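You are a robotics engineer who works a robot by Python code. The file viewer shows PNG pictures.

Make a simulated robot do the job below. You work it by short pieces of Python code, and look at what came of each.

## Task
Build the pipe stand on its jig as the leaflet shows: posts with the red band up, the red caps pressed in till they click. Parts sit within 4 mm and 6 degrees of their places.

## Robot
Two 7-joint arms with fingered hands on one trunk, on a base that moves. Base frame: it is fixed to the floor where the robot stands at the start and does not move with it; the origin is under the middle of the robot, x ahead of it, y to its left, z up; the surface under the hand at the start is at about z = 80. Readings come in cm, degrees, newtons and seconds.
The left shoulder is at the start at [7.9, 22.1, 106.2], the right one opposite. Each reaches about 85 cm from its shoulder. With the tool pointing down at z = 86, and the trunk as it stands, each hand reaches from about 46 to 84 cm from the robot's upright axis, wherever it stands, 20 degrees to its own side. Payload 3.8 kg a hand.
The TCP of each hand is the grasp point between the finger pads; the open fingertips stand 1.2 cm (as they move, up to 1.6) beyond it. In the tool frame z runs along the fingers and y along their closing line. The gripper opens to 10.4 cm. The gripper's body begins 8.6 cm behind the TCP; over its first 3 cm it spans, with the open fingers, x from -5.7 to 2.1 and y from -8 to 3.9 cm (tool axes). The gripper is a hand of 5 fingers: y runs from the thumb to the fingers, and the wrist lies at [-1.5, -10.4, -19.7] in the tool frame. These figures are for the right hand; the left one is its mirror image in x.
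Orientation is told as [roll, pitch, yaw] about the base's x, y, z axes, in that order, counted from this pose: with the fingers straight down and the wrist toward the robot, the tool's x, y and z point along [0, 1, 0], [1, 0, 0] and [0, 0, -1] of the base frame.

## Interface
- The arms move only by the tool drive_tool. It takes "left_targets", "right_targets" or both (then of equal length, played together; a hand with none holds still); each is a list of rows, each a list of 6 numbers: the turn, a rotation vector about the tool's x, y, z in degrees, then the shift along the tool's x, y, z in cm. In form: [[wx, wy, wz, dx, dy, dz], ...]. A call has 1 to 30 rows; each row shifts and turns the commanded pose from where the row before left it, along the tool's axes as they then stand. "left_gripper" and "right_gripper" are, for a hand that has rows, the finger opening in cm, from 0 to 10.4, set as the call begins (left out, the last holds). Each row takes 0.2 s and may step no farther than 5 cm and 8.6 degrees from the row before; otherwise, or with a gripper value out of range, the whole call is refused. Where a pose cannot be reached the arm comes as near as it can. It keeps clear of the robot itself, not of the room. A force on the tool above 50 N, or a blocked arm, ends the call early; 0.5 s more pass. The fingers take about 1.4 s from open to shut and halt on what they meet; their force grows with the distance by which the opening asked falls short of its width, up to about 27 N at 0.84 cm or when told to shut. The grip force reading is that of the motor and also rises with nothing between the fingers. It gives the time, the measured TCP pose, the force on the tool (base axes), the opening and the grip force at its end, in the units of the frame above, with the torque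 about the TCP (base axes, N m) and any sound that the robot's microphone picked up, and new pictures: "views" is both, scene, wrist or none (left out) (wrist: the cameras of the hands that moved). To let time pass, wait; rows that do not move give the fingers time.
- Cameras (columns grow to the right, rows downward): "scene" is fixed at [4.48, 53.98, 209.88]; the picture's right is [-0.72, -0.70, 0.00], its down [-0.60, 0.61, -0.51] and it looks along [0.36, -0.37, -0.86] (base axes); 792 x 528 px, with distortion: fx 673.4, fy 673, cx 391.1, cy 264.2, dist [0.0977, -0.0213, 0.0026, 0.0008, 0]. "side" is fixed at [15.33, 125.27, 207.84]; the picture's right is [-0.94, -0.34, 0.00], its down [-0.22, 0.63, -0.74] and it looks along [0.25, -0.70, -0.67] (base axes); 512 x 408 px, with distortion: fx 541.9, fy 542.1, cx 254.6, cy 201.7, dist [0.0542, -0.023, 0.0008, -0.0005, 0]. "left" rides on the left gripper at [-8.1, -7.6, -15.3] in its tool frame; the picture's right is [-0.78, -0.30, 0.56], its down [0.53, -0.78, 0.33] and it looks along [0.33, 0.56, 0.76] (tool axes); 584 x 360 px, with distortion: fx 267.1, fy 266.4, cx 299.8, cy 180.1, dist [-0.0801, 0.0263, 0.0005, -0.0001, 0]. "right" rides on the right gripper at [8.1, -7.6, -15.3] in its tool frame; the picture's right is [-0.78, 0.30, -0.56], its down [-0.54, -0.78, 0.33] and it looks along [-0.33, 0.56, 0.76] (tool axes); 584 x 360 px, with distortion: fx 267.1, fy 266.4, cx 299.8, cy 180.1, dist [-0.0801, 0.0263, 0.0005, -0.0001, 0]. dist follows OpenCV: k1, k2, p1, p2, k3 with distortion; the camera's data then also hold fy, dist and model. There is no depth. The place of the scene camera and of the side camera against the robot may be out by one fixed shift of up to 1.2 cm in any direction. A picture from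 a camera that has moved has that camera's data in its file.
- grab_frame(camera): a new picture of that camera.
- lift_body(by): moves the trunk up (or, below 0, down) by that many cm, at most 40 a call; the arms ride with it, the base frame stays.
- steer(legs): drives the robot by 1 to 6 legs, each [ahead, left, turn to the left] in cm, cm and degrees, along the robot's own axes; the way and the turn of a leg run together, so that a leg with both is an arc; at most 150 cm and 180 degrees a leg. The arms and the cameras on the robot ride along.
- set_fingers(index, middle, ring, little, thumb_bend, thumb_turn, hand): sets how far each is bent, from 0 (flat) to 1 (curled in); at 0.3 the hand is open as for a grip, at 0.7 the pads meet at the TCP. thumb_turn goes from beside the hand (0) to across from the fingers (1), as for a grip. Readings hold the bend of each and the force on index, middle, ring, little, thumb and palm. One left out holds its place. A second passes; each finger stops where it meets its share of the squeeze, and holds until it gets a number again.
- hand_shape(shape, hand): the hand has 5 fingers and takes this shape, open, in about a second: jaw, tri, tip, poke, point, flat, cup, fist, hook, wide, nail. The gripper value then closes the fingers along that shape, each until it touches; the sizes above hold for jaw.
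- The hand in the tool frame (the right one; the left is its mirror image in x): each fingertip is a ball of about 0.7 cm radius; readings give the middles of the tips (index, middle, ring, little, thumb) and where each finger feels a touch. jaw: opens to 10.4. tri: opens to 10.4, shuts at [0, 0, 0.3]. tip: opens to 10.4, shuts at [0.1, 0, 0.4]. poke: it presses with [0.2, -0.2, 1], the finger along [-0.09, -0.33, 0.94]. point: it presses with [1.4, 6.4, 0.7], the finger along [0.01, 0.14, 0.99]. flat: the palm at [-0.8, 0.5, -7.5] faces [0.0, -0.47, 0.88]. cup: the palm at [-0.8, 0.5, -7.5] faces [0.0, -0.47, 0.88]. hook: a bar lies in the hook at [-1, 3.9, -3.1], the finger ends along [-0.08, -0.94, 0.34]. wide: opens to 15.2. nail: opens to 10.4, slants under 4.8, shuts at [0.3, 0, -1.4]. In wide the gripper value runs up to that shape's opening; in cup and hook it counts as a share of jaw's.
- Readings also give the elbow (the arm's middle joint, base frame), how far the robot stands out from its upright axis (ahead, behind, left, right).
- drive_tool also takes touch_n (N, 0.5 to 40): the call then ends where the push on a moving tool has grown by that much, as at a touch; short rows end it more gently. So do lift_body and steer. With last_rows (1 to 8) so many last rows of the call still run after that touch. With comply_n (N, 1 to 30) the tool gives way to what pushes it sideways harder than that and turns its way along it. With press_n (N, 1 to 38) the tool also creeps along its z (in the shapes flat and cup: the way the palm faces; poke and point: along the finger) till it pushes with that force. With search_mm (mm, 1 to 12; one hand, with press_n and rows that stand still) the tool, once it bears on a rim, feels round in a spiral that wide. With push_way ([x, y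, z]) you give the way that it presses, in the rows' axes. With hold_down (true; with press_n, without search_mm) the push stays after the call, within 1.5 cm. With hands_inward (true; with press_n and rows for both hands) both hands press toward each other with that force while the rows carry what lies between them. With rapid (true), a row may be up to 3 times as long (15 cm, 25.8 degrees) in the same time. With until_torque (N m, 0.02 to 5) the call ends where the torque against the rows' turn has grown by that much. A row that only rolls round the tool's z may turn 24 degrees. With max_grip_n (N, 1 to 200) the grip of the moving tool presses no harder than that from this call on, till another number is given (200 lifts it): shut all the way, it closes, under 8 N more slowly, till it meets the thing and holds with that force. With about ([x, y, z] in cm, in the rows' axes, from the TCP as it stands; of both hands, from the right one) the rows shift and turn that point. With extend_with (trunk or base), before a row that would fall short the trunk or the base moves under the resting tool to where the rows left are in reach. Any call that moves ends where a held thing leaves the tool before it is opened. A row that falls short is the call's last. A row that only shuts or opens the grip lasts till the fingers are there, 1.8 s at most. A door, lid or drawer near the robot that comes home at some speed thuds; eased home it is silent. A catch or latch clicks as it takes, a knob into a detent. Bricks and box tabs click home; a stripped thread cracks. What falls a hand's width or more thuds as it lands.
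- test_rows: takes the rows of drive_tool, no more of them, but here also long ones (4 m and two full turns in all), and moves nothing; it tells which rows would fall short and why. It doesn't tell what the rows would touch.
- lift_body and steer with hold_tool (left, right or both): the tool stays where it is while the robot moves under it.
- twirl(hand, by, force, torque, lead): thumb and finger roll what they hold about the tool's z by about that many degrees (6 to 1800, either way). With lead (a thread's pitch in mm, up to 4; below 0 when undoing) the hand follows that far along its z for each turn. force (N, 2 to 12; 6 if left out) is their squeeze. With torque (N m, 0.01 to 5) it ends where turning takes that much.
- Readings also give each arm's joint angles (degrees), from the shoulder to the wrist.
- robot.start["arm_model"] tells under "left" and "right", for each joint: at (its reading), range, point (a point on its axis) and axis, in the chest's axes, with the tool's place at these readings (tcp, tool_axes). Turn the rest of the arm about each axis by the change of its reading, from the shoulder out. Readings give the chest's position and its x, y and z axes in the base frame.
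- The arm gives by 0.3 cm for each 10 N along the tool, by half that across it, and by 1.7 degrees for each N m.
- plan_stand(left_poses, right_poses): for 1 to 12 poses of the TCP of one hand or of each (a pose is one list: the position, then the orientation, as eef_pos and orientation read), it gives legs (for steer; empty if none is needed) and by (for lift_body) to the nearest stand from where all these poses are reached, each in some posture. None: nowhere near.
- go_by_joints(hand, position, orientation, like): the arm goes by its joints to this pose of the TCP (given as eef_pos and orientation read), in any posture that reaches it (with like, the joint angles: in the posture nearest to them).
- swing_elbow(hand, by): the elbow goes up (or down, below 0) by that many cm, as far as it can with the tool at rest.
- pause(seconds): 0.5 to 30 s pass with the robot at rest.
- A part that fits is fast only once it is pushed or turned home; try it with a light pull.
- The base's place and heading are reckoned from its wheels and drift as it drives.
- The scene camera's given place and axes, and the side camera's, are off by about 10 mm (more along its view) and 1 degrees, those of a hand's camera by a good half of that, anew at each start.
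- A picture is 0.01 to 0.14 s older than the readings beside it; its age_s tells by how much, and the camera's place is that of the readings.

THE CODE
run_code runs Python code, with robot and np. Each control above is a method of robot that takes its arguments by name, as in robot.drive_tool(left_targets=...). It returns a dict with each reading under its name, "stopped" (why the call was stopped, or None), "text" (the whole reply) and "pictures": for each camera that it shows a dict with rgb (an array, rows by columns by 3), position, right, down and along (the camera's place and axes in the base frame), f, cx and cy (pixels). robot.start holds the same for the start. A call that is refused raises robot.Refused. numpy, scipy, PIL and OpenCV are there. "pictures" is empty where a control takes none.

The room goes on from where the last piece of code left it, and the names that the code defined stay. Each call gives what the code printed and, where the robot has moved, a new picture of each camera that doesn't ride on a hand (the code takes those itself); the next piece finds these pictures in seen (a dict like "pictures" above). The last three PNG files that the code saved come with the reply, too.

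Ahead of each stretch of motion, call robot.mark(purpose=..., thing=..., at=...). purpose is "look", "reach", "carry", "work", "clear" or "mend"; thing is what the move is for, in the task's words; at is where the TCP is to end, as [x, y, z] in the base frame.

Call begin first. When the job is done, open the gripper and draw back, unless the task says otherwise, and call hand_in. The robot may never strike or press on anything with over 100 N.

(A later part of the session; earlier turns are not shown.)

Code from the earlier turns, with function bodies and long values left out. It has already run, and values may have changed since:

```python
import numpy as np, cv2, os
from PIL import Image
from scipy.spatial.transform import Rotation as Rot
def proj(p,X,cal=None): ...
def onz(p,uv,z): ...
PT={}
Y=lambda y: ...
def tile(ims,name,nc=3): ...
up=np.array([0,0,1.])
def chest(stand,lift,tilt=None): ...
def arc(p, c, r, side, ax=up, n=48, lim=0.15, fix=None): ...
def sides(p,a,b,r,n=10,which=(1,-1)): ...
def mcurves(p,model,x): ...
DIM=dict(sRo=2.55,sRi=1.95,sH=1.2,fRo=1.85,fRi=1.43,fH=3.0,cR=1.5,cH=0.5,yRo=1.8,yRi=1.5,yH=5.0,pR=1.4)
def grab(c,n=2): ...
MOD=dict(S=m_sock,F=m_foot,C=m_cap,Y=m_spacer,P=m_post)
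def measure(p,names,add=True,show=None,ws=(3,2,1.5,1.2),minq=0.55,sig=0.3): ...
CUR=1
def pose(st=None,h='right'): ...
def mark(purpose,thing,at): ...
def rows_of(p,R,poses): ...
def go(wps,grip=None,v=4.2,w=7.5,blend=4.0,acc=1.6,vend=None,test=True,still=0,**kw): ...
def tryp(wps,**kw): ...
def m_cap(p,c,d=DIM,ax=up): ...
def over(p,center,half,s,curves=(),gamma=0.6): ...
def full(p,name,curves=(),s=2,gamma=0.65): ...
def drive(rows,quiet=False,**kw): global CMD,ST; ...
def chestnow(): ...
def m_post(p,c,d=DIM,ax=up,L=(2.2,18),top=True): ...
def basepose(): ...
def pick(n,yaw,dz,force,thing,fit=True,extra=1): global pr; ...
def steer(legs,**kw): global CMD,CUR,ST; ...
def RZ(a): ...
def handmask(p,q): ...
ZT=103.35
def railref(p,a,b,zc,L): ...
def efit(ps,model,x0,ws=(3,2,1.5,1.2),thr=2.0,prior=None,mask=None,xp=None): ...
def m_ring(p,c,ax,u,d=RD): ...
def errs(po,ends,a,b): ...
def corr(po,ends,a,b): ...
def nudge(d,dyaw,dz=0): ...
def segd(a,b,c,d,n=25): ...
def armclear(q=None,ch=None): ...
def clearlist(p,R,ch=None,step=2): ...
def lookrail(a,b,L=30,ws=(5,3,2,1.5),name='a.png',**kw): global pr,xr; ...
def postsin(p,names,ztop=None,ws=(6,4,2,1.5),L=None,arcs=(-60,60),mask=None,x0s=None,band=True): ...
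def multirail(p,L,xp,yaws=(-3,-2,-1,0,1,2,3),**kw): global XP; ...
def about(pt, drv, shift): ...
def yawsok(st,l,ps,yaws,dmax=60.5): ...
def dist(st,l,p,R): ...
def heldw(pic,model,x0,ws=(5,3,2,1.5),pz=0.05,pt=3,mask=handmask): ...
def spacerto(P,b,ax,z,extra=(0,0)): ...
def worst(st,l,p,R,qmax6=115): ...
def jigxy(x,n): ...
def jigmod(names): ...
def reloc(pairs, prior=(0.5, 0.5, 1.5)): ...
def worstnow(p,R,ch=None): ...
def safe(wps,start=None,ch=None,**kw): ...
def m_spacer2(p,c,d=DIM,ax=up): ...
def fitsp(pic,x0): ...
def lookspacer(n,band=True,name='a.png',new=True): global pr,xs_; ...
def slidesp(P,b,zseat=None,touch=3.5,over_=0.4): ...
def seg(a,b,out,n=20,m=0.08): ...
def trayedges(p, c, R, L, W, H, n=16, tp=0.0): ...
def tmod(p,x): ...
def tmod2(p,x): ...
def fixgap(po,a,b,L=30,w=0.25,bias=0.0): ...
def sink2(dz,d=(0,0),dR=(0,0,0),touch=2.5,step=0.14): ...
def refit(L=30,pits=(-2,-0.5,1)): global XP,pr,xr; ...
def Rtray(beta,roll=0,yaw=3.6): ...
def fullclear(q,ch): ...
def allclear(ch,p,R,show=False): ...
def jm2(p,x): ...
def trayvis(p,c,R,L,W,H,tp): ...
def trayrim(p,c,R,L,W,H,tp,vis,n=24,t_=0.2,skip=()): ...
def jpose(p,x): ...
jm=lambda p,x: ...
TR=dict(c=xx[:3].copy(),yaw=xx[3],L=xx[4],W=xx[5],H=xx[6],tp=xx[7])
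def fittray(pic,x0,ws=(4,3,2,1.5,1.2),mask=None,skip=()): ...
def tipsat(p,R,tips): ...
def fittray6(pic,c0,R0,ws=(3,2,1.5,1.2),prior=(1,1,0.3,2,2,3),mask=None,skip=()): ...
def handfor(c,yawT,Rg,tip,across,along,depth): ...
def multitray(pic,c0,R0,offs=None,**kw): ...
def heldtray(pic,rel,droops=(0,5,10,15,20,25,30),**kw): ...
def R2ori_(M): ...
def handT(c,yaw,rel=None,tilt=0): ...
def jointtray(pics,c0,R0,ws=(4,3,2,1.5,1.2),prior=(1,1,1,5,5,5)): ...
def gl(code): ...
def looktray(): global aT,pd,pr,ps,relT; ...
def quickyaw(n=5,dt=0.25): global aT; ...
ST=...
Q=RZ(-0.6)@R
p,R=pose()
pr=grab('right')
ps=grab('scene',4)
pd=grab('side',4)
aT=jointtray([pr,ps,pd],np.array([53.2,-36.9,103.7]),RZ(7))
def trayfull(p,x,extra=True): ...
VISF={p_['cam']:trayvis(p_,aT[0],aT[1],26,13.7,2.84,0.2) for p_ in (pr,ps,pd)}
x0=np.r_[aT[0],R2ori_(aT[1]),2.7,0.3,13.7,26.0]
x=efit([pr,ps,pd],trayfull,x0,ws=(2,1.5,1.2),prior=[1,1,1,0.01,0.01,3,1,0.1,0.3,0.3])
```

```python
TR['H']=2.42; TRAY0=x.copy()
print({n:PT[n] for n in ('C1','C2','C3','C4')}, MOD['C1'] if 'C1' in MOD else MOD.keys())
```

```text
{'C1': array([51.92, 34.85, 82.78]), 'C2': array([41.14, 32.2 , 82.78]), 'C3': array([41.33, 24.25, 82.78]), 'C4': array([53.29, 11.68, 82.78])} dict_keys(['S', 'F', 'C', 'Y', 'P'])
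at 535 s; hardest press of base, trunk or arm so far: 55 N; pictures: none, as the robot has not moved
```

```python
print(DIM)
for stand in [(-2.35,10.3,49.6),(-2,4,52),(-2,0,58)]:
    chx=chest(stand,28); print('STAND',stand, 'shoulder',(chx[0]@[3.96,-22.11,0]+chx[1]).round(1))
    for n,yaws in (('SFR',(-50,-35,-20)),('SFL',(-30,-15,0,20)),('SNR',(-45,-30,-10,10)),('SNL',(0,20,35,60))):
        for yw in yaws: print('  ',n,yw,allclear(chx,np.r_[PT[n][:2],104.3],Y(yw)))
    for n,yaws in (('C1',(20,45)),('C2',(30,55)),('C3',(30,55)),('C4',(0,20,40))):
        for yw in yaws: print('  ',n,yw,allclear(chx,np.r_[PT[n][:2],82.6],Y(yw)))
```

```text
{'sRo': 2.6, 'sRi': 2.05, 'sH': 1.25, 'fRo': 1.88, 'fRi': 1.49, 'fH': 2.9, 'cR': 1.46, 'cH': 0.3, 'yRo': 1.79, 'yRi': 1.5, 'yH': 4.9, 'pR': 1.4, 'pRi': 1.23, 'pb0': 0.32, 'pb1': 1.08, 'pL': 20.9}
STAND (-2.35, 10.3, 49.6) shoulder [ 15.1  -3.3 135.9]
   SFR -50 d59.7 n54 min[13.8 17.6 10.8 14.6] max19.2
   SFR -35 d60.2 n52 min[14.7 17.6 11.7 12.4] max19.2
   SFR -20 d61.5 n40 min[17.2 17.6 14.3  9.9] max19.2
   SFL -30 d41.2 n46 min[10.1 17.6 12.5 27.7] max19.2
   SFL -15 d41.6 n45 min[ 9.8 17.6 12.7 27.8] max19.2
   SFL 0 d42.7 n45 min[ 9.3 17.5 12.4 27.3] max19.1
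   SFL 20 d45.3 n44 min[ 8.4 17.6 10.8 27.5] max19.2
   SNR -45 d49.7 n39 min[10.8 17.6  7.9 12.9] max19.2
   SNR -30 d51.3 n39 min[12.2 17.6  8.  10.5] max19.2
   SNR -10 d54.3 n34 min[14.8 17.6  9.3  7. ] max19.2
   SNR 10 d57.8 n21 min[18.3 17.6 12.3  3.3] max19.2
   SNL 0 d29.0 n40 min[16.6 17.6 23.3 35.2] max19.2
   SNL 20 d32.3 n28 min[15.7 17.6 21.3 31.7] max19.2
   SNL 35 d34.8 n24 min[15.8 17.6 21.3 29.3] max19.2
   SNL 60 d38.9 n21 min[15.7 17.6 20.7 26.5] max19.2
   C1 20 d54.6 n32 min[28.6 47.3 17.5 57.4] max42.1
   C1 45 d54.2 n35 min[25.7 44.  15.3 54.8] max45.5
   C2 30 d47.7 n28 min[24.4 43.8 12.6 51.5] max38.8
   C2 55 d47.5 n28 min[21.5 40.5 10.8 49.2] max36.5
   C3 30 d43.5 n27 min[17.5 35.9  8.3 44.1] max34.8
   C3 55 d43.8 n27 min[15.1 32.5  8.  42.1] max32.6
   C4 0 d45.6 n31 min[12.1 27.7  8.1 39.9] max29.3
   C4 20 d45.4 n33 min[10.3 24.3  8.7 37.9] max25.9
   C4 40 d46.3 n39 min[ 9.2 21.7  9.3 36.8] max23.4
STAND (-2, 4, 52) shoulder [ 16.   -8.8 135.9]
   SFR -50 d55.4 n42 min[10.9 17.6  6.1 14.6] max19.2
   SFR -35 d55.8 n41 min[11.6 17.6  6.5 12.5] max19.2
   SFR -20 d56.9 n48 min[13.1 17.6  7.5  9.9] max19.2
   SFL -30 d38.9 n46 min[ 8.6 17.6 10.7 23. ] max19.2
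   SFL -15 d38.9 n44 min[ 8.5 17.6 11.2 22.3] max19.2
   SFL 0 d39.8 n44 min[ 8.1 17.5 10.9 23.5] max19.2
   SFL 20 d42.1 n44 min[ 7.3 17.6  9.5 22.7] max19.2
   SNR -45 d44.5 n37 min[ 9.4 17.6  5.6 12.9] max19.2
   SNR -30 d46.0 n36 min[10.7 17.6  5.2 10.5] max19.2
   SNR -10 d48.9 n39 min[13.  17.6  5.6  7. ] max19.2
   SNR 10 d52.4 n38 min[15.5 17.6  7.4  3.3] max19.2
   SNL 0 d24.7 n39 min[17.3 17.6 24.8 33.8] max19.2
   SNL 20 d27.7 n32 min[15.4 17.6 21.1 30.6] max19.2
   SNL 35 d30.2 n26 min[16.3 17.6 22.3 29.1] max19.2
   SNL 60 d34.3 n17 min[16.9 17.6 22.9 26.5] max19.2
   C1 20 d57.7 n33 min[28.9 47.3 18.2 57.8] max46.3
   C1 45 d56.9 n37 min[25.7 44.  15.4 54.8] max44.1
   C2 30 d51.0 n29 min[24.2 43.8 12.2 51.3] max38.5
   C2 55 d50.4 n29 min[21.1 40.5  9.8 48.8] max35.6
   C3 30 d46.1 n28 min[16.8 35.9  6.6 43.6] max32.9
   C3 55 d45.9 n28 min[14.1 32.5  5.7 41.2] max30.0
   C4 0 d47.0 n31 min[10.5 27.7  5.3 38.3] max29.3
   C4 20 d46.4 n32 min[ 8.2 24.3  5.7 35.9] max25.9
   C4 40 d46.9 n35 min[ 6.9 21.7  6.3 34.5] max23.4
STAND (-2, 0, 58) shoulder [ 17.3 -10.9 135.9]
   SFR -50 d53.2 n41 min[ 9.9 17.6  4.3 14.6] max19.2
   SFR -35 d53.5 n39 min[10.6 17.6  4.7 12.5] max19.2
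   SFR -20 d54.6 n43 min[12.  17.6  5.4  9.9] max19.2
   SFL -30 d37.3 n44 min[ 7.9 17.6  9.9 20.8] max19.2
   SFL -15 d37.2 n43 min[ 7.9 17.6 10.6 20.9] max19.2
   SFL 0 d38.0 n44 min[ 7.6 17.5 10.3 21.2] max19.2
   SFL 20 d40.2 n43 min[ 6.7 17.6  8.8 21.5] max19.2
   SNR -45 d42.2 n35 min[ 8.8 17.6  4.6 12.9] max19.2
   SNR -30 d43.7 n37 min[10.1 17.6  4.  10.5] max19.2
   SNR -10 d46.6 n37 min[12.4 17.6  4.3  7. ] max19.2
   SNR 10 d50.1 n26 min[14.4 17.6  5.5  3.3] max19.2
   SNL 0 nopost 23
   SNL 20 d25.6 n31 min[15.5 17.6 21.2 30.1] max19.2
   SNL 35 d28.0 n25 min[15.4 17.6 20.8 29.3] max19.2
   SNL 60 d32.1 n12 min[15.6 17.6 20.6 25.8] max19.2
   C1 20 d58.6 n38 min[28.9 47.3 18.2 57.8] max45.1
   C1 45 d57.6 n43 min[25.6 44.  15.1 54.6] max43.2
   C2 30 d52.0 n29 min[24.1 43.8 11.9 51.2] max38.6
   C2 55 d51.2 n29 min[21.  40.5  9.4 48.6] max35.6
   C3 30 d46.8 n28 min[16.5 35.9  5.8 43.3] max32.0
   C3 55 d46.5 n28 min[13.6 32.5  4.5 40.8] max29.9
   C4 0 d47.2 n31 min[ 9.7 27.7  3.9 37.7] max29.3
   C4 20 d46.4 n33 min[ 7.4 24.3  4.4 35. ] max25.9
   C4 40 d46.7 n36 min[ 5.8 21.7  5.  33.4] max23.4
at 535 s; hardest press of base, trunk or arm so far: 55 N; pictures: none, as the robot has not moved
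```

```python
p,R=pose(); print(basepose())
Rout=RZ(-60)@Rot.from_euler('xyz',[-3,5,0],degrees=True).as_matrix()@Y(0)
wps=[(p+[0.1,0,2.6],None),(np.array([57,-43.7,108.5]),RZ(8)@R),(np.array([61,-41,111]),Rout)]
print(tryp(wps,v=2.2,w=5,acc=0.7,blend=1.5)); print(safe(wps,v=2.2,w=5,acc=0.7,blend=1.5))
B0=basepose(); B1=np.array([-2.5,5,52.]); dth=B1[2]-B0[2]
dd=(RZ(-(B0[2]+dth/2))@np.r_[B1[:2]-B0[:2],0])[:2]/np.sinc(dth/360); print(dd,dth)
print('hand after',(np.r_[B1[:2],0]+RZ(dth)@(wps[-1][0]-np.r_[B0[:2],0])))
```

```text
[ -1.51 -23.04  65.85]
10 every row is in reach
every row is in reach
right fingertips at the last pose, as now bent (base frame): [[60.9, -44.7, 110.5], [59.4, -45.5, 110.6], [57.3, -44.4, 116.9], [56.3, -44.8, 117.5], [58.4, -41.9, 111.0]]
worst elbow clearance [4, 4, 3, 2, 2, 2, 2, 2, 3, 3]
2.0499566033657253
[23.56 15.36] -13.853880254517975
hand after [ 53.89 -27.4  111.  ]
at 535 s; hardest press of base, trunk or arm so far: 55 N; pictures: scene, side
```

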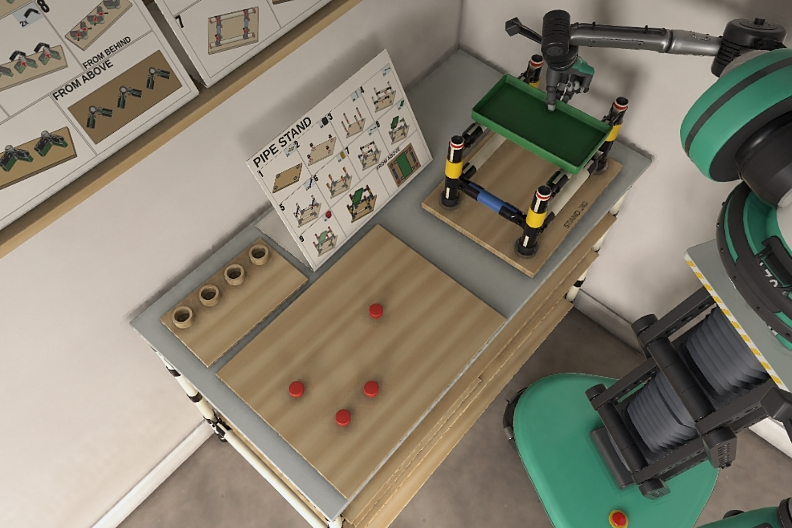

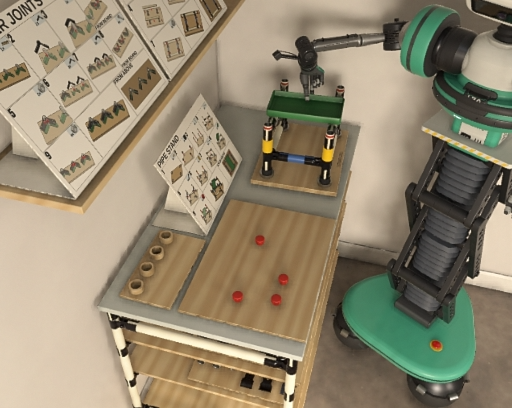

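```python
mark('clear','green tray',wps[-1][0])
go(wps,v=2.2,w=5,acc=0.7,blend=1.5)
print(fullclear(ST['right_joint angles'],chestnow()), ST['stands out'])
assert not ST['stopped']
mark('reach','red cap',PT['C4']+[0,0,4])
steer([[float(dd[0]),float(dd[1]),float(dth)]])
pr=grab('right'); full(pr,'a.png')
```

```text
t 537.8 p [ 60.98 -40.85 111.  ] ori [ -3.2    5.   -59.95] F [-0.8, -0.2, 0.5] T [0.03, 0.01, 0.02] w 2.11 g 0.0 ff [0.0, 0.1, 0.1, 0.0, 0.0, 0.0] el [29.76, -56.05, 125.03] q [-58.5, 42.4, 71.9, 116.4, 38.6, -112.5, 94.8] |  ['hardest press of base, trunk or arm so far: 55 N', 'stops so far: 2']
   meas-cmd [ 0.    0.18 -0.18 -0.1   0.37  0.01]
[19.7  25.93 16.06  2.57] [47.8, 37.7, 55.2, 69.8]
t 540.6 p [ 54.76 -25.87 110.99] ori [ -3.2    4.8  -72.95] F [-0.6, 0.1, 0.5] T [-0.01, 0.03, 0.0] w 2.11 g 0.0 ff [0.1, 0.0, 0.1, 0.0, 0.0, 0.0] el [22.02, -34.28, 125.16] q [-58.5, 42.4, 71.9, 116.4, 38.7, -112.5, 94.9] |  ['hardest press of base, trunk or arm so far: 55 N', 'stops so far: 2']
base [-2.69  5.31 53.15]
at 541 s; hardest press of base, trunk or arm so far: 55 N; pictures: scene, side, a.png
```

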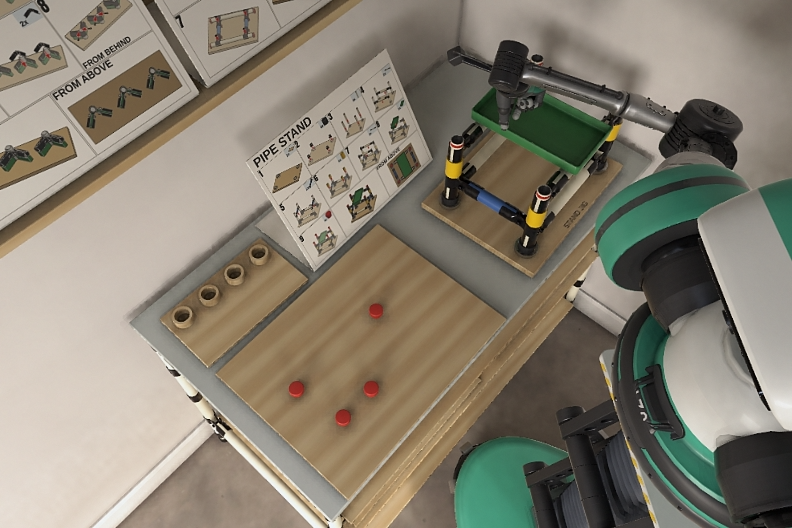

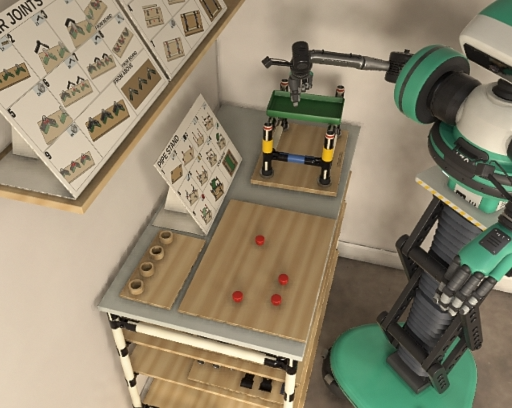

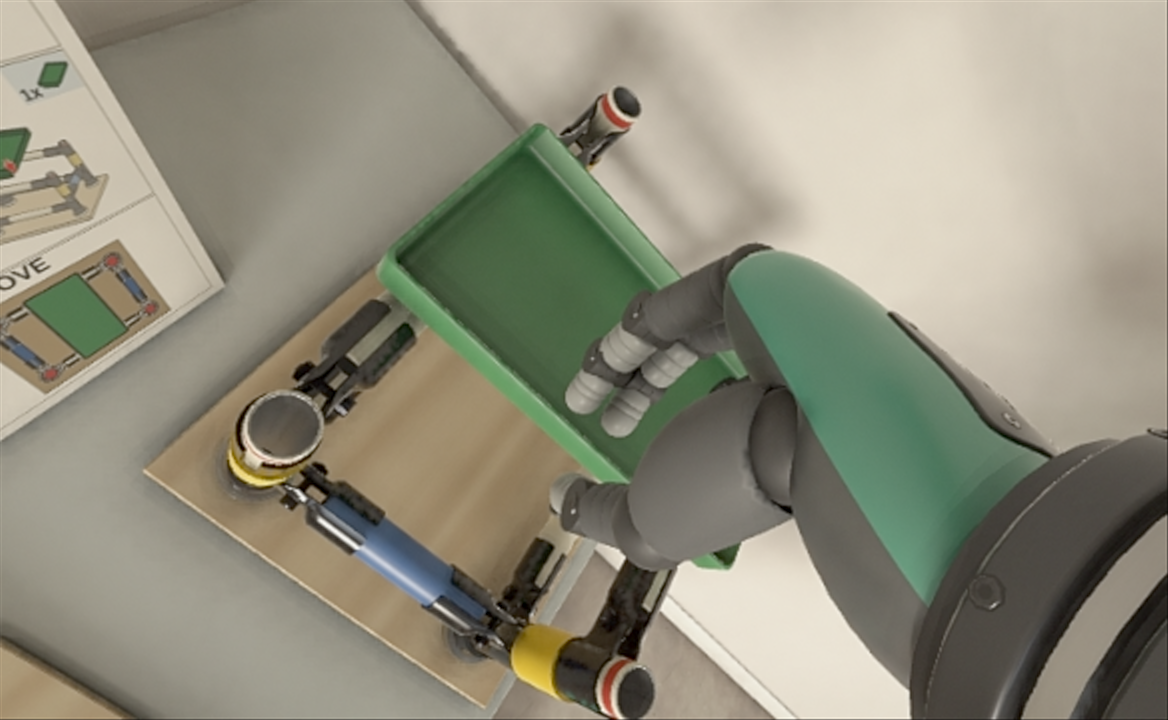

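```python
pr=grab('right',3)
meas={}
for n,uv in (('SFL',(281,428)),('SFR',(626,102)),('SNL',(636,693))):
    meas[n]=onz(pr,np.array(uv)/2,ZT); print(n,meas[n],meas[n][:2]-PT[n][:2])
```

```text
SFL [ 62.28 -20.02 103.35] [0.34 0.82]
SFR [ 65.82 -49.78 103.35] [0.47 0.89]
SNL [ 41.52 -22.74 103.35] [0.44 0.51]
at 541 s; hardest press of base, trunk or arm so far: 55 N; pictures: none, as the robot has not moved
```

```python
def fittop(pic,c0,ws=(3,2,1.5,1.2),mask=None):
    mod=lambda q,x:m_post(q,np.array([x[0],x[1],ZT]))[1:]
    x=efit(pic,mod,c0[:2],ws=ws,mask=mask or handmask); return np.r_[x,ZT],mcurves(pic,mod,x)
prs=[];ims=[]
for n in meas:
    c_,cv_=fittop(pr,meas[n]); print(n,c_,efit.q); prs.append((c_,np.r_[PT[n][:2],ZT])); ims.append(over(pr,c_,28,5,cv_))
tile(ims,'a.png',3)
reloc(prs)
pr['stand']=CUR
for n in meas:
    c_,cv_=fittop(pr,np.r_[PT[n][:2],ZT]); print(n,c_[:2]-PT[n][:2],efit.q)
b=jointtray([pr],TRAY0[:3],RZ(TRAY0[5]),ws=(3,2,1.5,1.2),prior=(1,1,0.5,1,1,2)); print(b[0],R2ori_(b[1]),efit.q)
full(pr,'b.png',b[2][0])
```

```text
SFL [ 62.26 -20.15 103.35] (44, 60, 0.11)
SFR [ 65.84 -49.88 103.35] (55, 60, 0.11)
SNL [ 41.5  -22.71 103.35] (44, 60, 0.1)
reloc [-2.69  5.31 53.15] -> [-2.85  5.04 52.76] res [-0.   -0.01 -0.06  0.05  0.07 -0.03]
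SFL [-0.   -0.01] (44, 60, 0.11)
SFR [-0.06  0.05] (54, 60, 0.12)
SNL [ 0.07 -0.03] (44, 60, 0.1)
[ 53.18 -36.97 103.72] [-0.47 -0.07  7.26] (90, 150, 0.1)
at 541 s; hardest press of base, trunk or arm so far: 55 N; pictures: a.png, b.png
```

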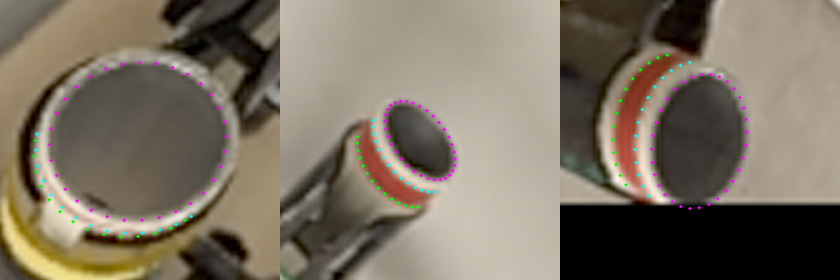

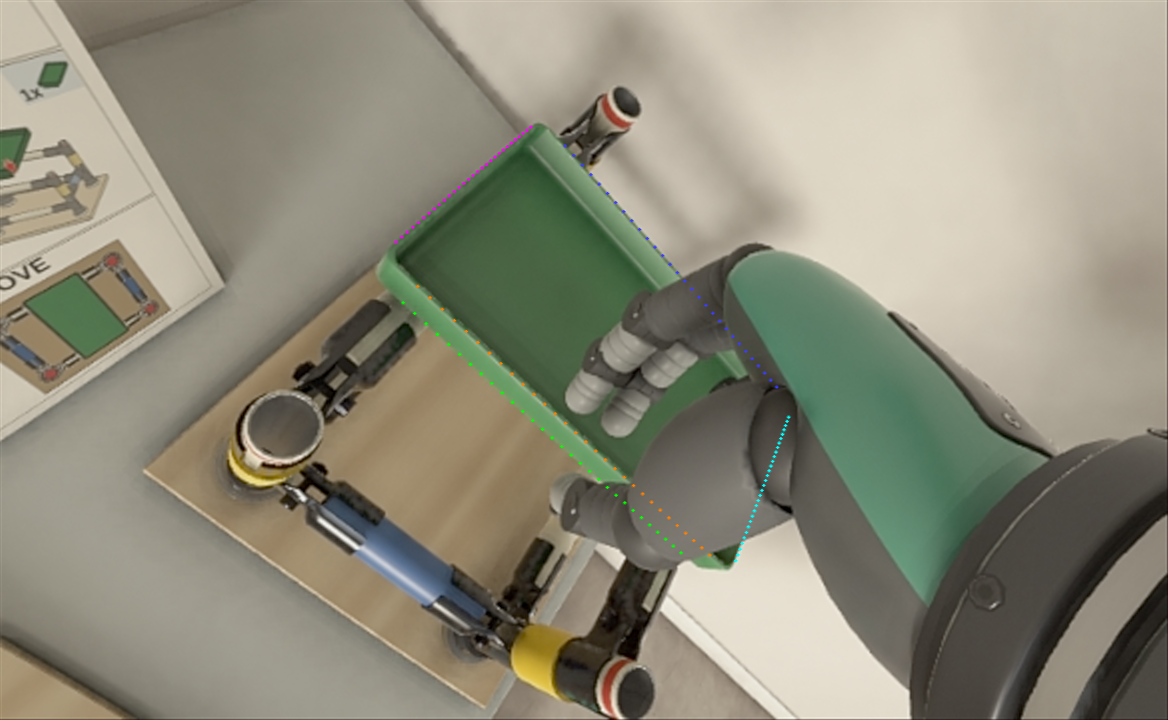

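```python
p,R=pose(); print(p)
wps=[(np.array([57,-12,109.]),Y(-35)),(PT['C4']+[0.5,-2,12],Y(8)),(PT['C4']+[0,0,4],Y(15))]
print(tryp(wps,v=4.2,w=7.5,acc=1.2,blend=4)); print(safe(wps,v=4.2,w=7.5,acc=1.2,blend=4))
```

```text
[ 54.38 -26.53 110.99]
16 every row is in reach
every row is in reach
right fingertips at the last pose, as now bent (base frame): [[55.6, 11.2, 86.5], [56.0, 9.6, 86.5], [53.9, 7.4, 92.4], [54.0, 6.3, 93.1], [52.2, 9.5, 86.6]]
worst elbow clearance [10, 12, 11, 10, 10, 11, 11, 11, 11, 11, 10, 8, 8, 7, 7, 7]
6.7549315748546
at 541 s; hardest press of base, trunk or arm so far: 55 N; pictures: scene, side
```

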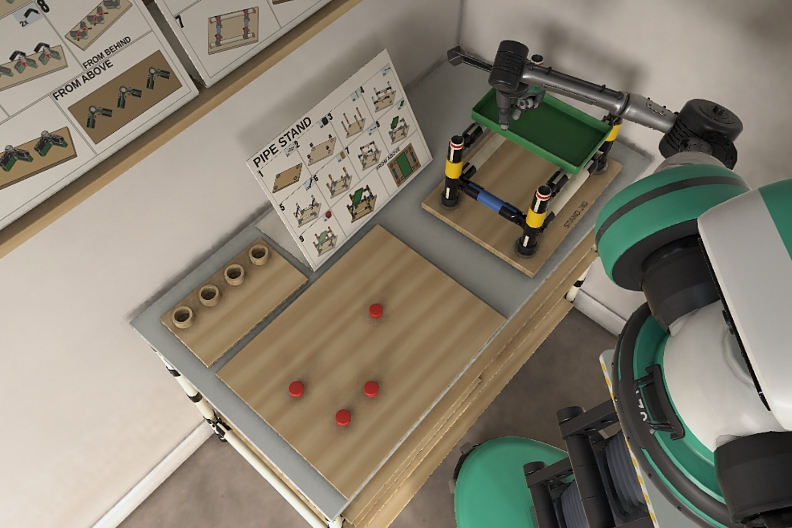

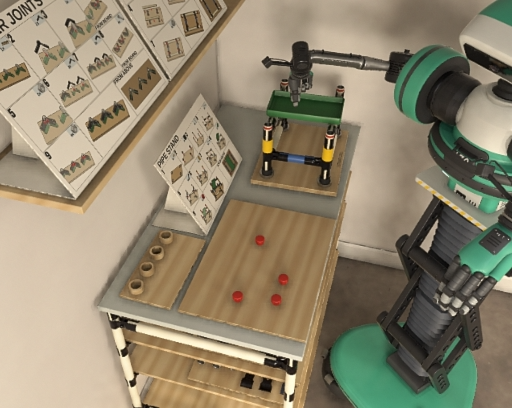

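```python
mark('reach','red cap',PT['C4']+[0,0,-0.2])
go(wps,grip=4.6,v=4.2,w=7.5,acc=1.2,blend=4)
pr=grab('right',3); ims=[]
mC=measure(pr,['C4'],add=False,minq=0.35,ws=(6,4,3,2,1.5),show=ims)
full(pr,'a.png'); 
Image.fromarray(over(pr,PT['C4']-[0,0,0.8],30,12,mcurves(pr,lambda q,x:m_cap(q,x),mC['C4']),0.6)).save('b.png')
```

```text
t 544.2 p [53.26 11.75 86.91] ori [ 0.1   0.1  15.26] F [0.3, 0.2, -0.2] T [-0.03, 0.01, -0.03] w 4.51 g 0.1 ff [0.0, 0.0, 0.0, 0.0, 0.0, 0.0] el [33.32, -22.89, 117.94] q [-10.2, 54.2, -18.8, 103.1, 9.3, -58.9, 75.8] |  ['hardest press of base, trunk or arm so far: 55 N', 'stops so far: 2']
   meas-cmd [-0.03  0.07  0.13  0.07  0.12  0.26]
  right C4 [53.29 11.44] d [ 0.   -0.24] (29, 48, 0.09)
at 544 s; hardest press of base, trunk or arm so far: 55 N; pictures: scene, side, a.png, b.png
```

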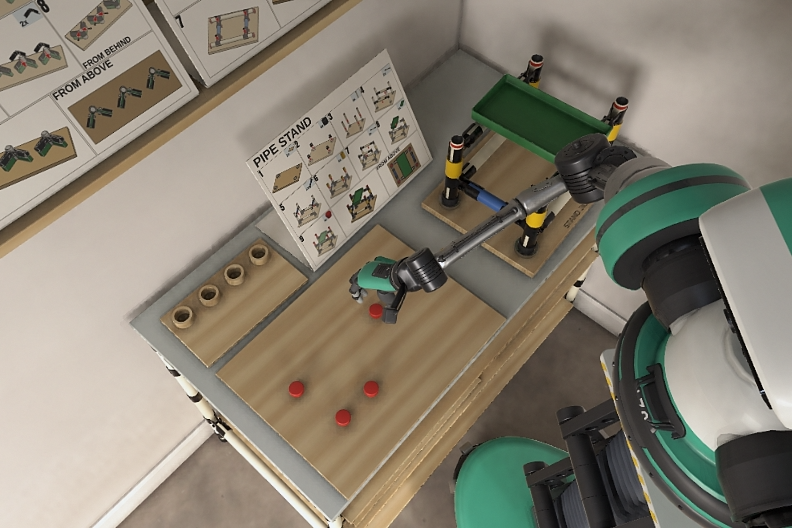

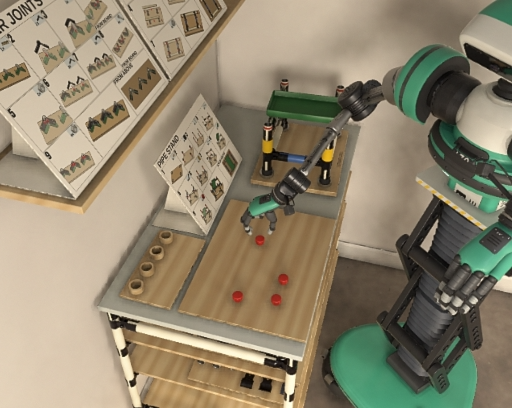

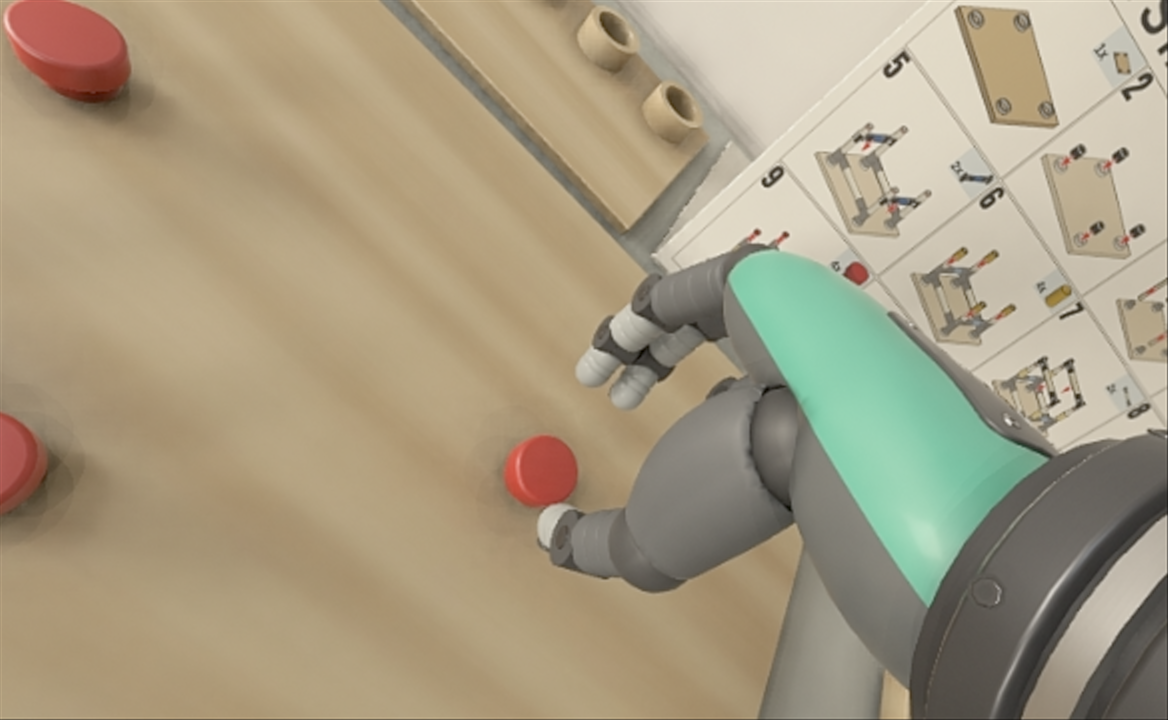

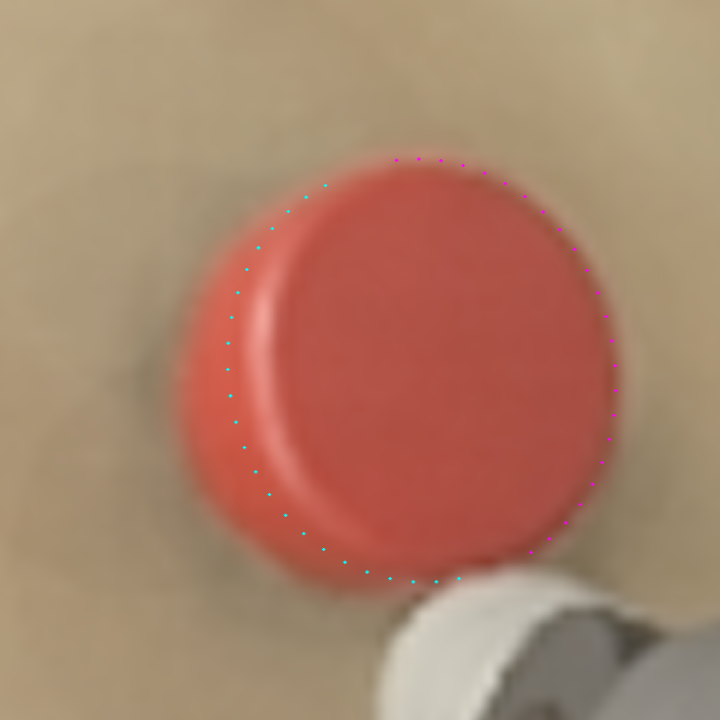

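```python
ps=grab('scene',3)
def capm(p,x):
    d=dict(cR=x[3],cH=x[4]); return m_cap(p,x[:3],d)
for pics in ([pr],[pr,ps]):
    x=efit(pics,capm,[53.29,11.44,82.78,1.46,0.9],ws=(3,2,1.5),prior=[1,1,0.02 if len(pics)==1 else 1,0.3,0.5]); print(x,efit.q)
xc=efit([pr],capm,[53.29,11.44,82.78,1.46,0.9],ws=(3,2,1.5),prior=[1,1,0.02,0.3,0.5])
x1=efit([pr],capm,[51.92,34.6,82.78,1.46,0.9],ws=(6,4,3,2,1.5),prior=[1,1,0.02,0.3,0.5]); print(x1,efit.q)
i1=over(pr,xc[:3]-[0,0,0.8],30,10,mcurves(pr,capm,xc),0.6)
i2=over(pr,(35,28),36,10*30/36,mcurves(pr,capm,x1)+[np.array([[x1[0]+1.2*np.cos(t),x1[1]+1.2*np.sin(t),80.7] for t in np.linspace(0,6.28,40)])],0.5)
Image.fromarray(np.hstack([i1[:600,:600],i2[:600,:600]])).save('b.png')
```

```text
[53.32 11.42 82.78  1.44  1.14] (48, 48, 0.12)
[53.37 11.41 82.71  1.44  1.22] (59, 96, 0.28)
[51.95 34.55 82.78  1.46  1.05] (33, 48, 0.17)
at 544 s; hardest press of base, trunk or arm so far: 55 N; pictures: b.png
```

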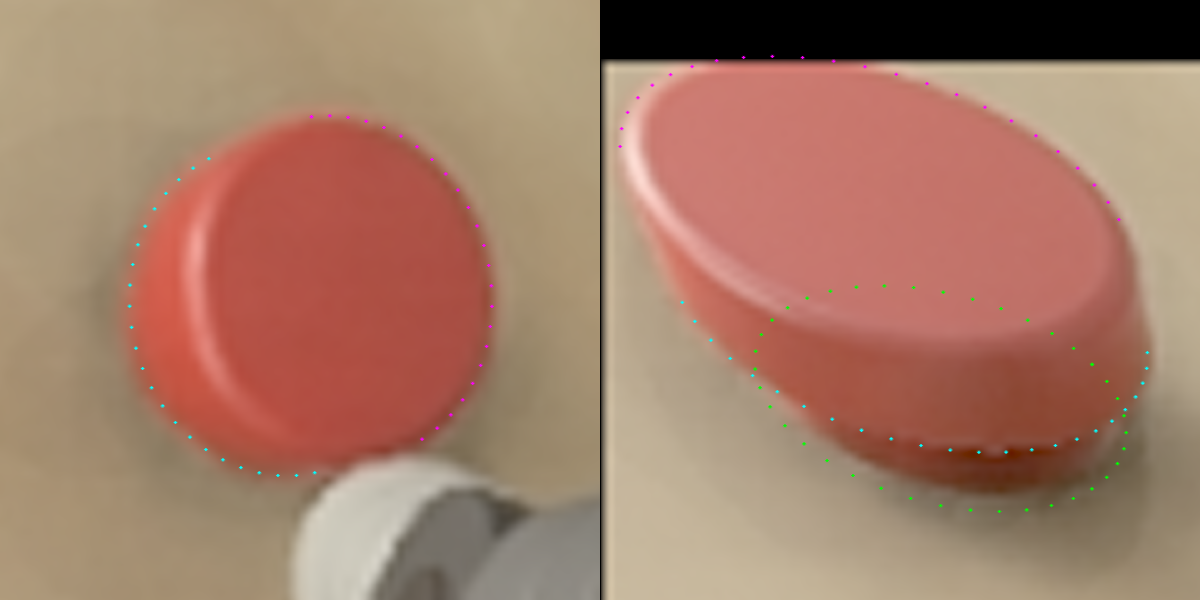

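```python
DIM['cH']=1.12; DIM['cR']=1.45
xh_=pick('C4',15,-0.22,22,'red cap'); print(xh_)
ST=robot.pause(seconds=0.5) if min(ST['right_finger forces'][4],99)<12 else ST
print(ST['right_finger forces'],ST.get('right_touch'))
pr=grab('right',3)
xk,(ck,axk),cv_=heldw(pr,m_cap,np.r_[xh_,0,0],pz=0.05,pt=3); print(xk,ck,axk,efit.q)
Image.fromarray(over(pr,ck,40,9,cv_,0.6)).save('b.png')
```

```text
right C4 [53.31 11.43] d [ 0.02 -0.25] (48, 48, 0.11) 
t 545.6 p [53.33 11.26 82.61] ori [ 0.    0.1  14.66] F [0.4, -0.3, 0.8] T [0.0, 0.02, 0.0] w 4.51 g 0.0 ff [0.0, 0.1, 0.0, 0.1, 0.0, 0.1] el [32.1, -21.31, 115.96] q [-8.7, 49.2, -21.3, 95.3, 4.7, -53.9, 76.1] |  ['hardest press of base, trunk or arm so far: 55 N', 'stops so far: 2']
   meas-cmd [-0.02 -0.1   0.17  0.05  0.22 -0.07]
t 546.9 p [53.34 11.26 82.61] ori [ 0.    0.   14.66] F [0.0, 0.5, 0.3] T [-0.03, 0.0, 0.01] w 2.28 g 15.1 ff [3.9, 3.6, 0.0, 0.1, 7.9, 0.1] el [32.1, -21.31, 115.96] q [-8.7, 49.2, -21.3, 95.3, 4.7, -53.9, 76.1] |  ['hardest press of base, trunk or arm so far: 55 N', 'stops so far: 2']
   meas-cmd [-0.01 -0.1   0.17  0.08  0.12 -0.07]
[[0.89, 1.92, 0.39], [-0.99, 1.8, 0.45], [-2.54, -0.62, -5.59], [-3.56, -0.78, -6.19], [-0.1, -1.91, 0.29]]
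[ 0.17  0.01 -0.17]
[7.5, 6.8, 0.0, 0.0, 14.4, 0.1] [[0.69, 1.49, 0.41], [-0.72, 1.42, 0.41], None, None, [0.1, -1.42, 0.3]]
[ 0.11  0.2  -0.19 -1.67 -2.09] [53.51 11.43 82.72] [-0.04  0.02  1.  ] (19, 48, 0.26)
at 547 s; hardest press of base, trunk or arm so far: 55 N; pictures: scene, side, b.png
```

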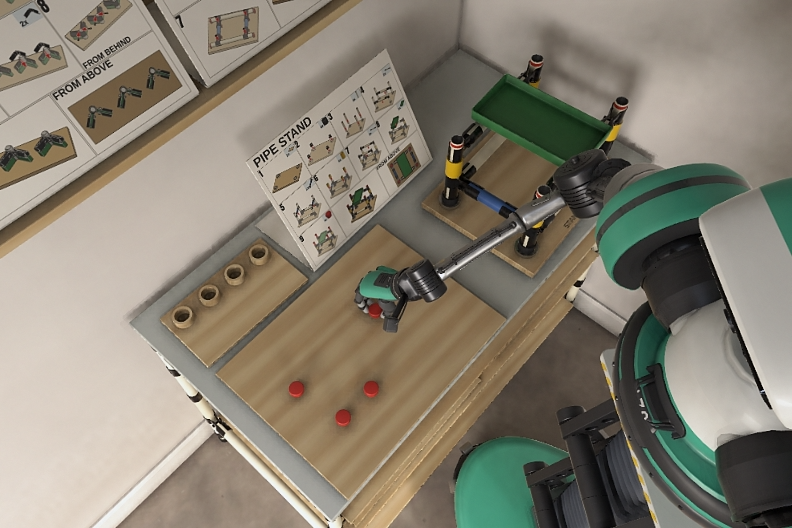

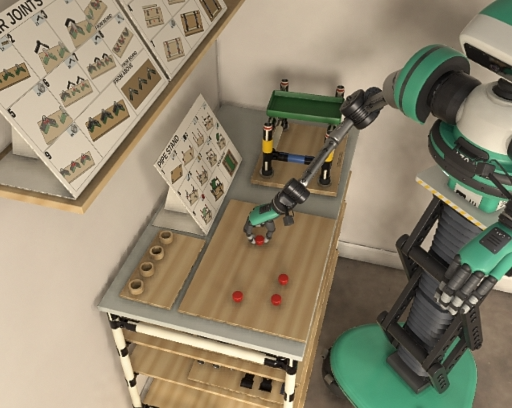

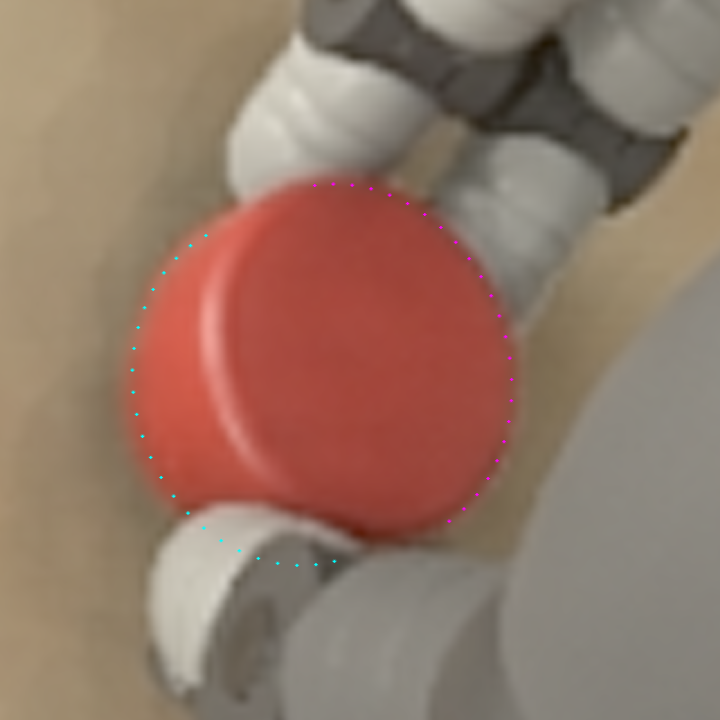

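```python
nomask=lambda p_,q_:np.ones(len(q_),bool)
def capin(pic,x0):
    x_,(c_,ax_),cv_=heldw(pic,m_cap,x0,pz=0.05,pt=3,mask=nomask,ws=(3,2,1.5)); print(' cap',x_,c_,efit.q); return x_,c_,ax_,cv_
xk,ck,axk,cv_=capin(pr,xk)
def carrycap(n,yaw,mids,v=4.4):
    p,R=pose(); Rn=Y(yaw); goal=np.r_[PT[n][:2],ZT+1.12]-Rn@xk[:3]
    wps=[(p+[0,0,5],None)]+mids+[(goal+[0,0,3.3],Rn)]
    s_=safe(wps,v=v,w=7.5,acc=1.2,blend=3.5); assert s_>2
    mark('carry','red cap',goal); go(wps,v=v,w=7.5,acc=1.2,blend=3.5)
def lookcap(n):
    global pr,xk,ck,axk,tp_
    pr=grab('right',3); xk,ck,axk,cv1=capin(pr,xk)
    def mk(p_,q_):
        cc_=proj(p_,ck-0.55*axk); return handmask(p_,q_)&(np.linalg.norm(q_-cc_,axis=1)>24)
    tp_,cv2_=fittop(pr,np.r_[PT[n][:2],ZT],ws=(5,3,2,1.5),mask=mk); print(' post',tp_,tp_[:2]-PT[n][:2],efit.q)
    stem=ck-2.1*axk; print(' stem',stem,'err',tp_[:2]-stem[:2],'axis',np.degrees(axk[:2]))
    Image.fromarray(over(pr,(ck+tp_)/2,50,8,cv1+cv2_,0.6)).save('b.png')
carrycap('SFR',-35,[(np.array([56,2,103.]),Y(5)),(np.array([59,-15,110.]),Y(-10)),(np.array([64.5,-45,109.5]),Y(-32))])
lookcap('SFR')
```

```text
cap [ 0.13  0.21 -0.21 -2.21 -2.94] [53.53 11.45 82.75] (33, 48, 0.1)
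worst elbow clearance [6, 7, 7, 9, 9, 10, 11, 11, 11, 11, 11, 10, 9, 8, 8, 7, 6, 6, 7, 7, 8]
t 552.1 p [ 65.22 -50.76 107.39] ori [  0.1    0.1  -34.64] F [0.2, 0.4, 0.2] T [0.01, -0.02, 0.01] w 2.04 g 21.4 ff [11.8, 9.3, 0.0, 0.1, 20.6, 0.0] el [25.43, -32.33, 123.76] q [-46.6, 46.6, 86.1, 61.3, 41.9, -63.6, 14.2] |  ['hardest press of base, trunk or arm so far: 55 N', 'stops so far: 2']
   meas-cmd [ 0.08 -0.26 -0.12  0.21  0.14  0.29]
 cap [ 0.19  0.22 -0.24 -3.97 -3.84] [ 65.44 -50.66 107.58] (33, 48, 0.1)
 post [ 65.27 -50.75 103.35] [-0.09 -0.08] (30, 60, 0.3)
 stem [ 65.48 -50.85 105.49] err [-0.21  0.1 ] axis [-1.1   5.36]
at 552 s; hardest press of base, trunk or arm so far: 55 N; pictures: scene, side, b.png
```

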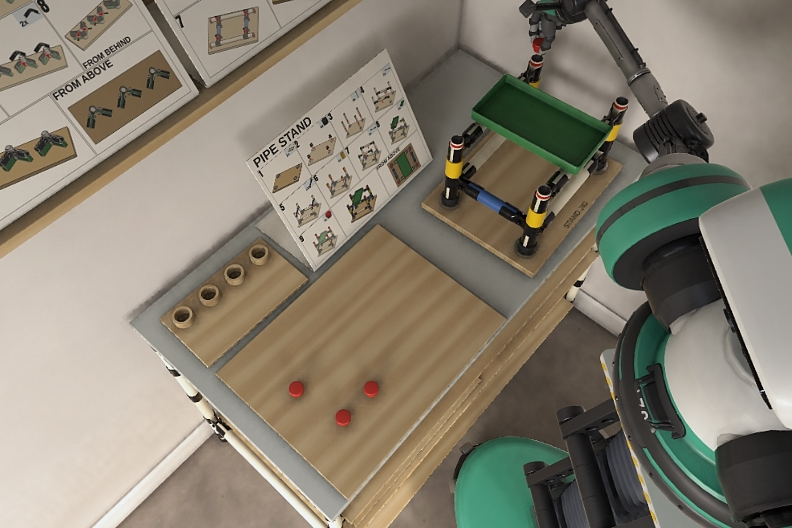

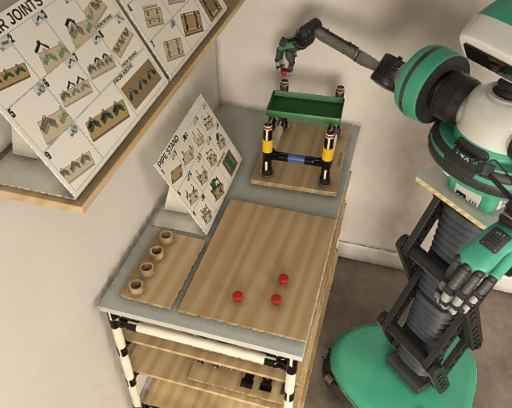

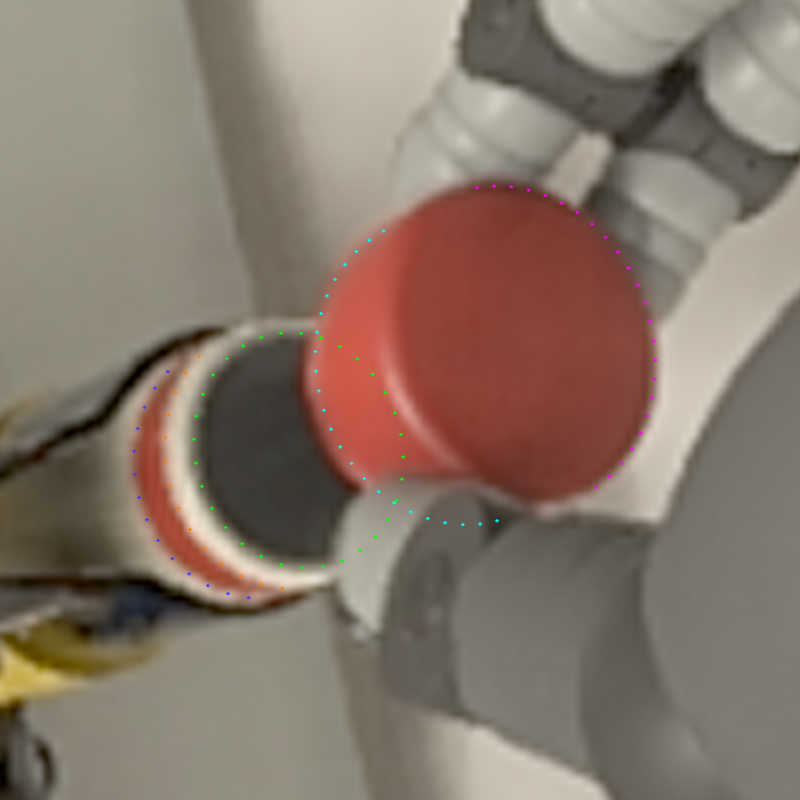

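```python
def m_cap2(p,c,ax=up):
    c=np.array(c); ax=np.array(ax); b=c-DIM['cH']*ax
    return [(arc(p,c-0.05*ax,1.45,'far',ax),'red',-1),(arc(p,b,1.45,'near',ax),'red',-1),(sides(p,c-0.15*ax,b,1.45,6),'red',-1)]
def capmask(p_,q_): return ~((q_[:,1]>proj(p_,ck)[1]+13)&(q_[:,0]>proj(p_,ck)[0]-21))
for pt_ in (3,10,30):
    x_,(c_,ax_),cv_=heldw(pr,m_cap2,xk,pz=0.1,pt=pt_,mask=capmask,ws=(4,3,2,1.5)); print(x_,np.degrees(ax_[:2]),efit.q)
ps=grab('scene',4); pd=grab('side',4)
i1=over(pr,ck,32,9,cv_,0.6); i2=over(ps,ck-[0,0,1.5],18,16,[],0.6); i3=over(pd,ck-[0,0,1.5],12,24,[],0.6)
Image.fromarray(np.hstack([i1[:570,:570],i2[:570,:570],i3[:570,:570]])).save('b.png'); print(ST.get('right_touch'),ST['right_fingertips'])
```

```text
[ 0.26  0.17 -0.34 -4.78 -6.  ] [-0.54  7.57] (36, 60, 0.11)
[ 0.32  0.12 -0.35 -8.   -9.43] [-1.23 12.16] (36, 60, 0.12)
[  0.34   0.1   -0.35  -9.3  -10.32] [-1.78 13.59] (37, 60, 0.12)
[[0.78, 1.51, 0.34], [-0.67, 1.43, 0.25], None, None, [0.07, -1.38, 0.35]] [[0.99, 1.9, 0.42], [-0.96, 1.71, 0.31], [-2.58, -0.42, -6.49], [-3.74, -0.54, -7.18], [-0.04, -1.76, 0.32]]
at 552 s; hardest press of base, trunk or arm so far: 55 N; pictures: b.png
```

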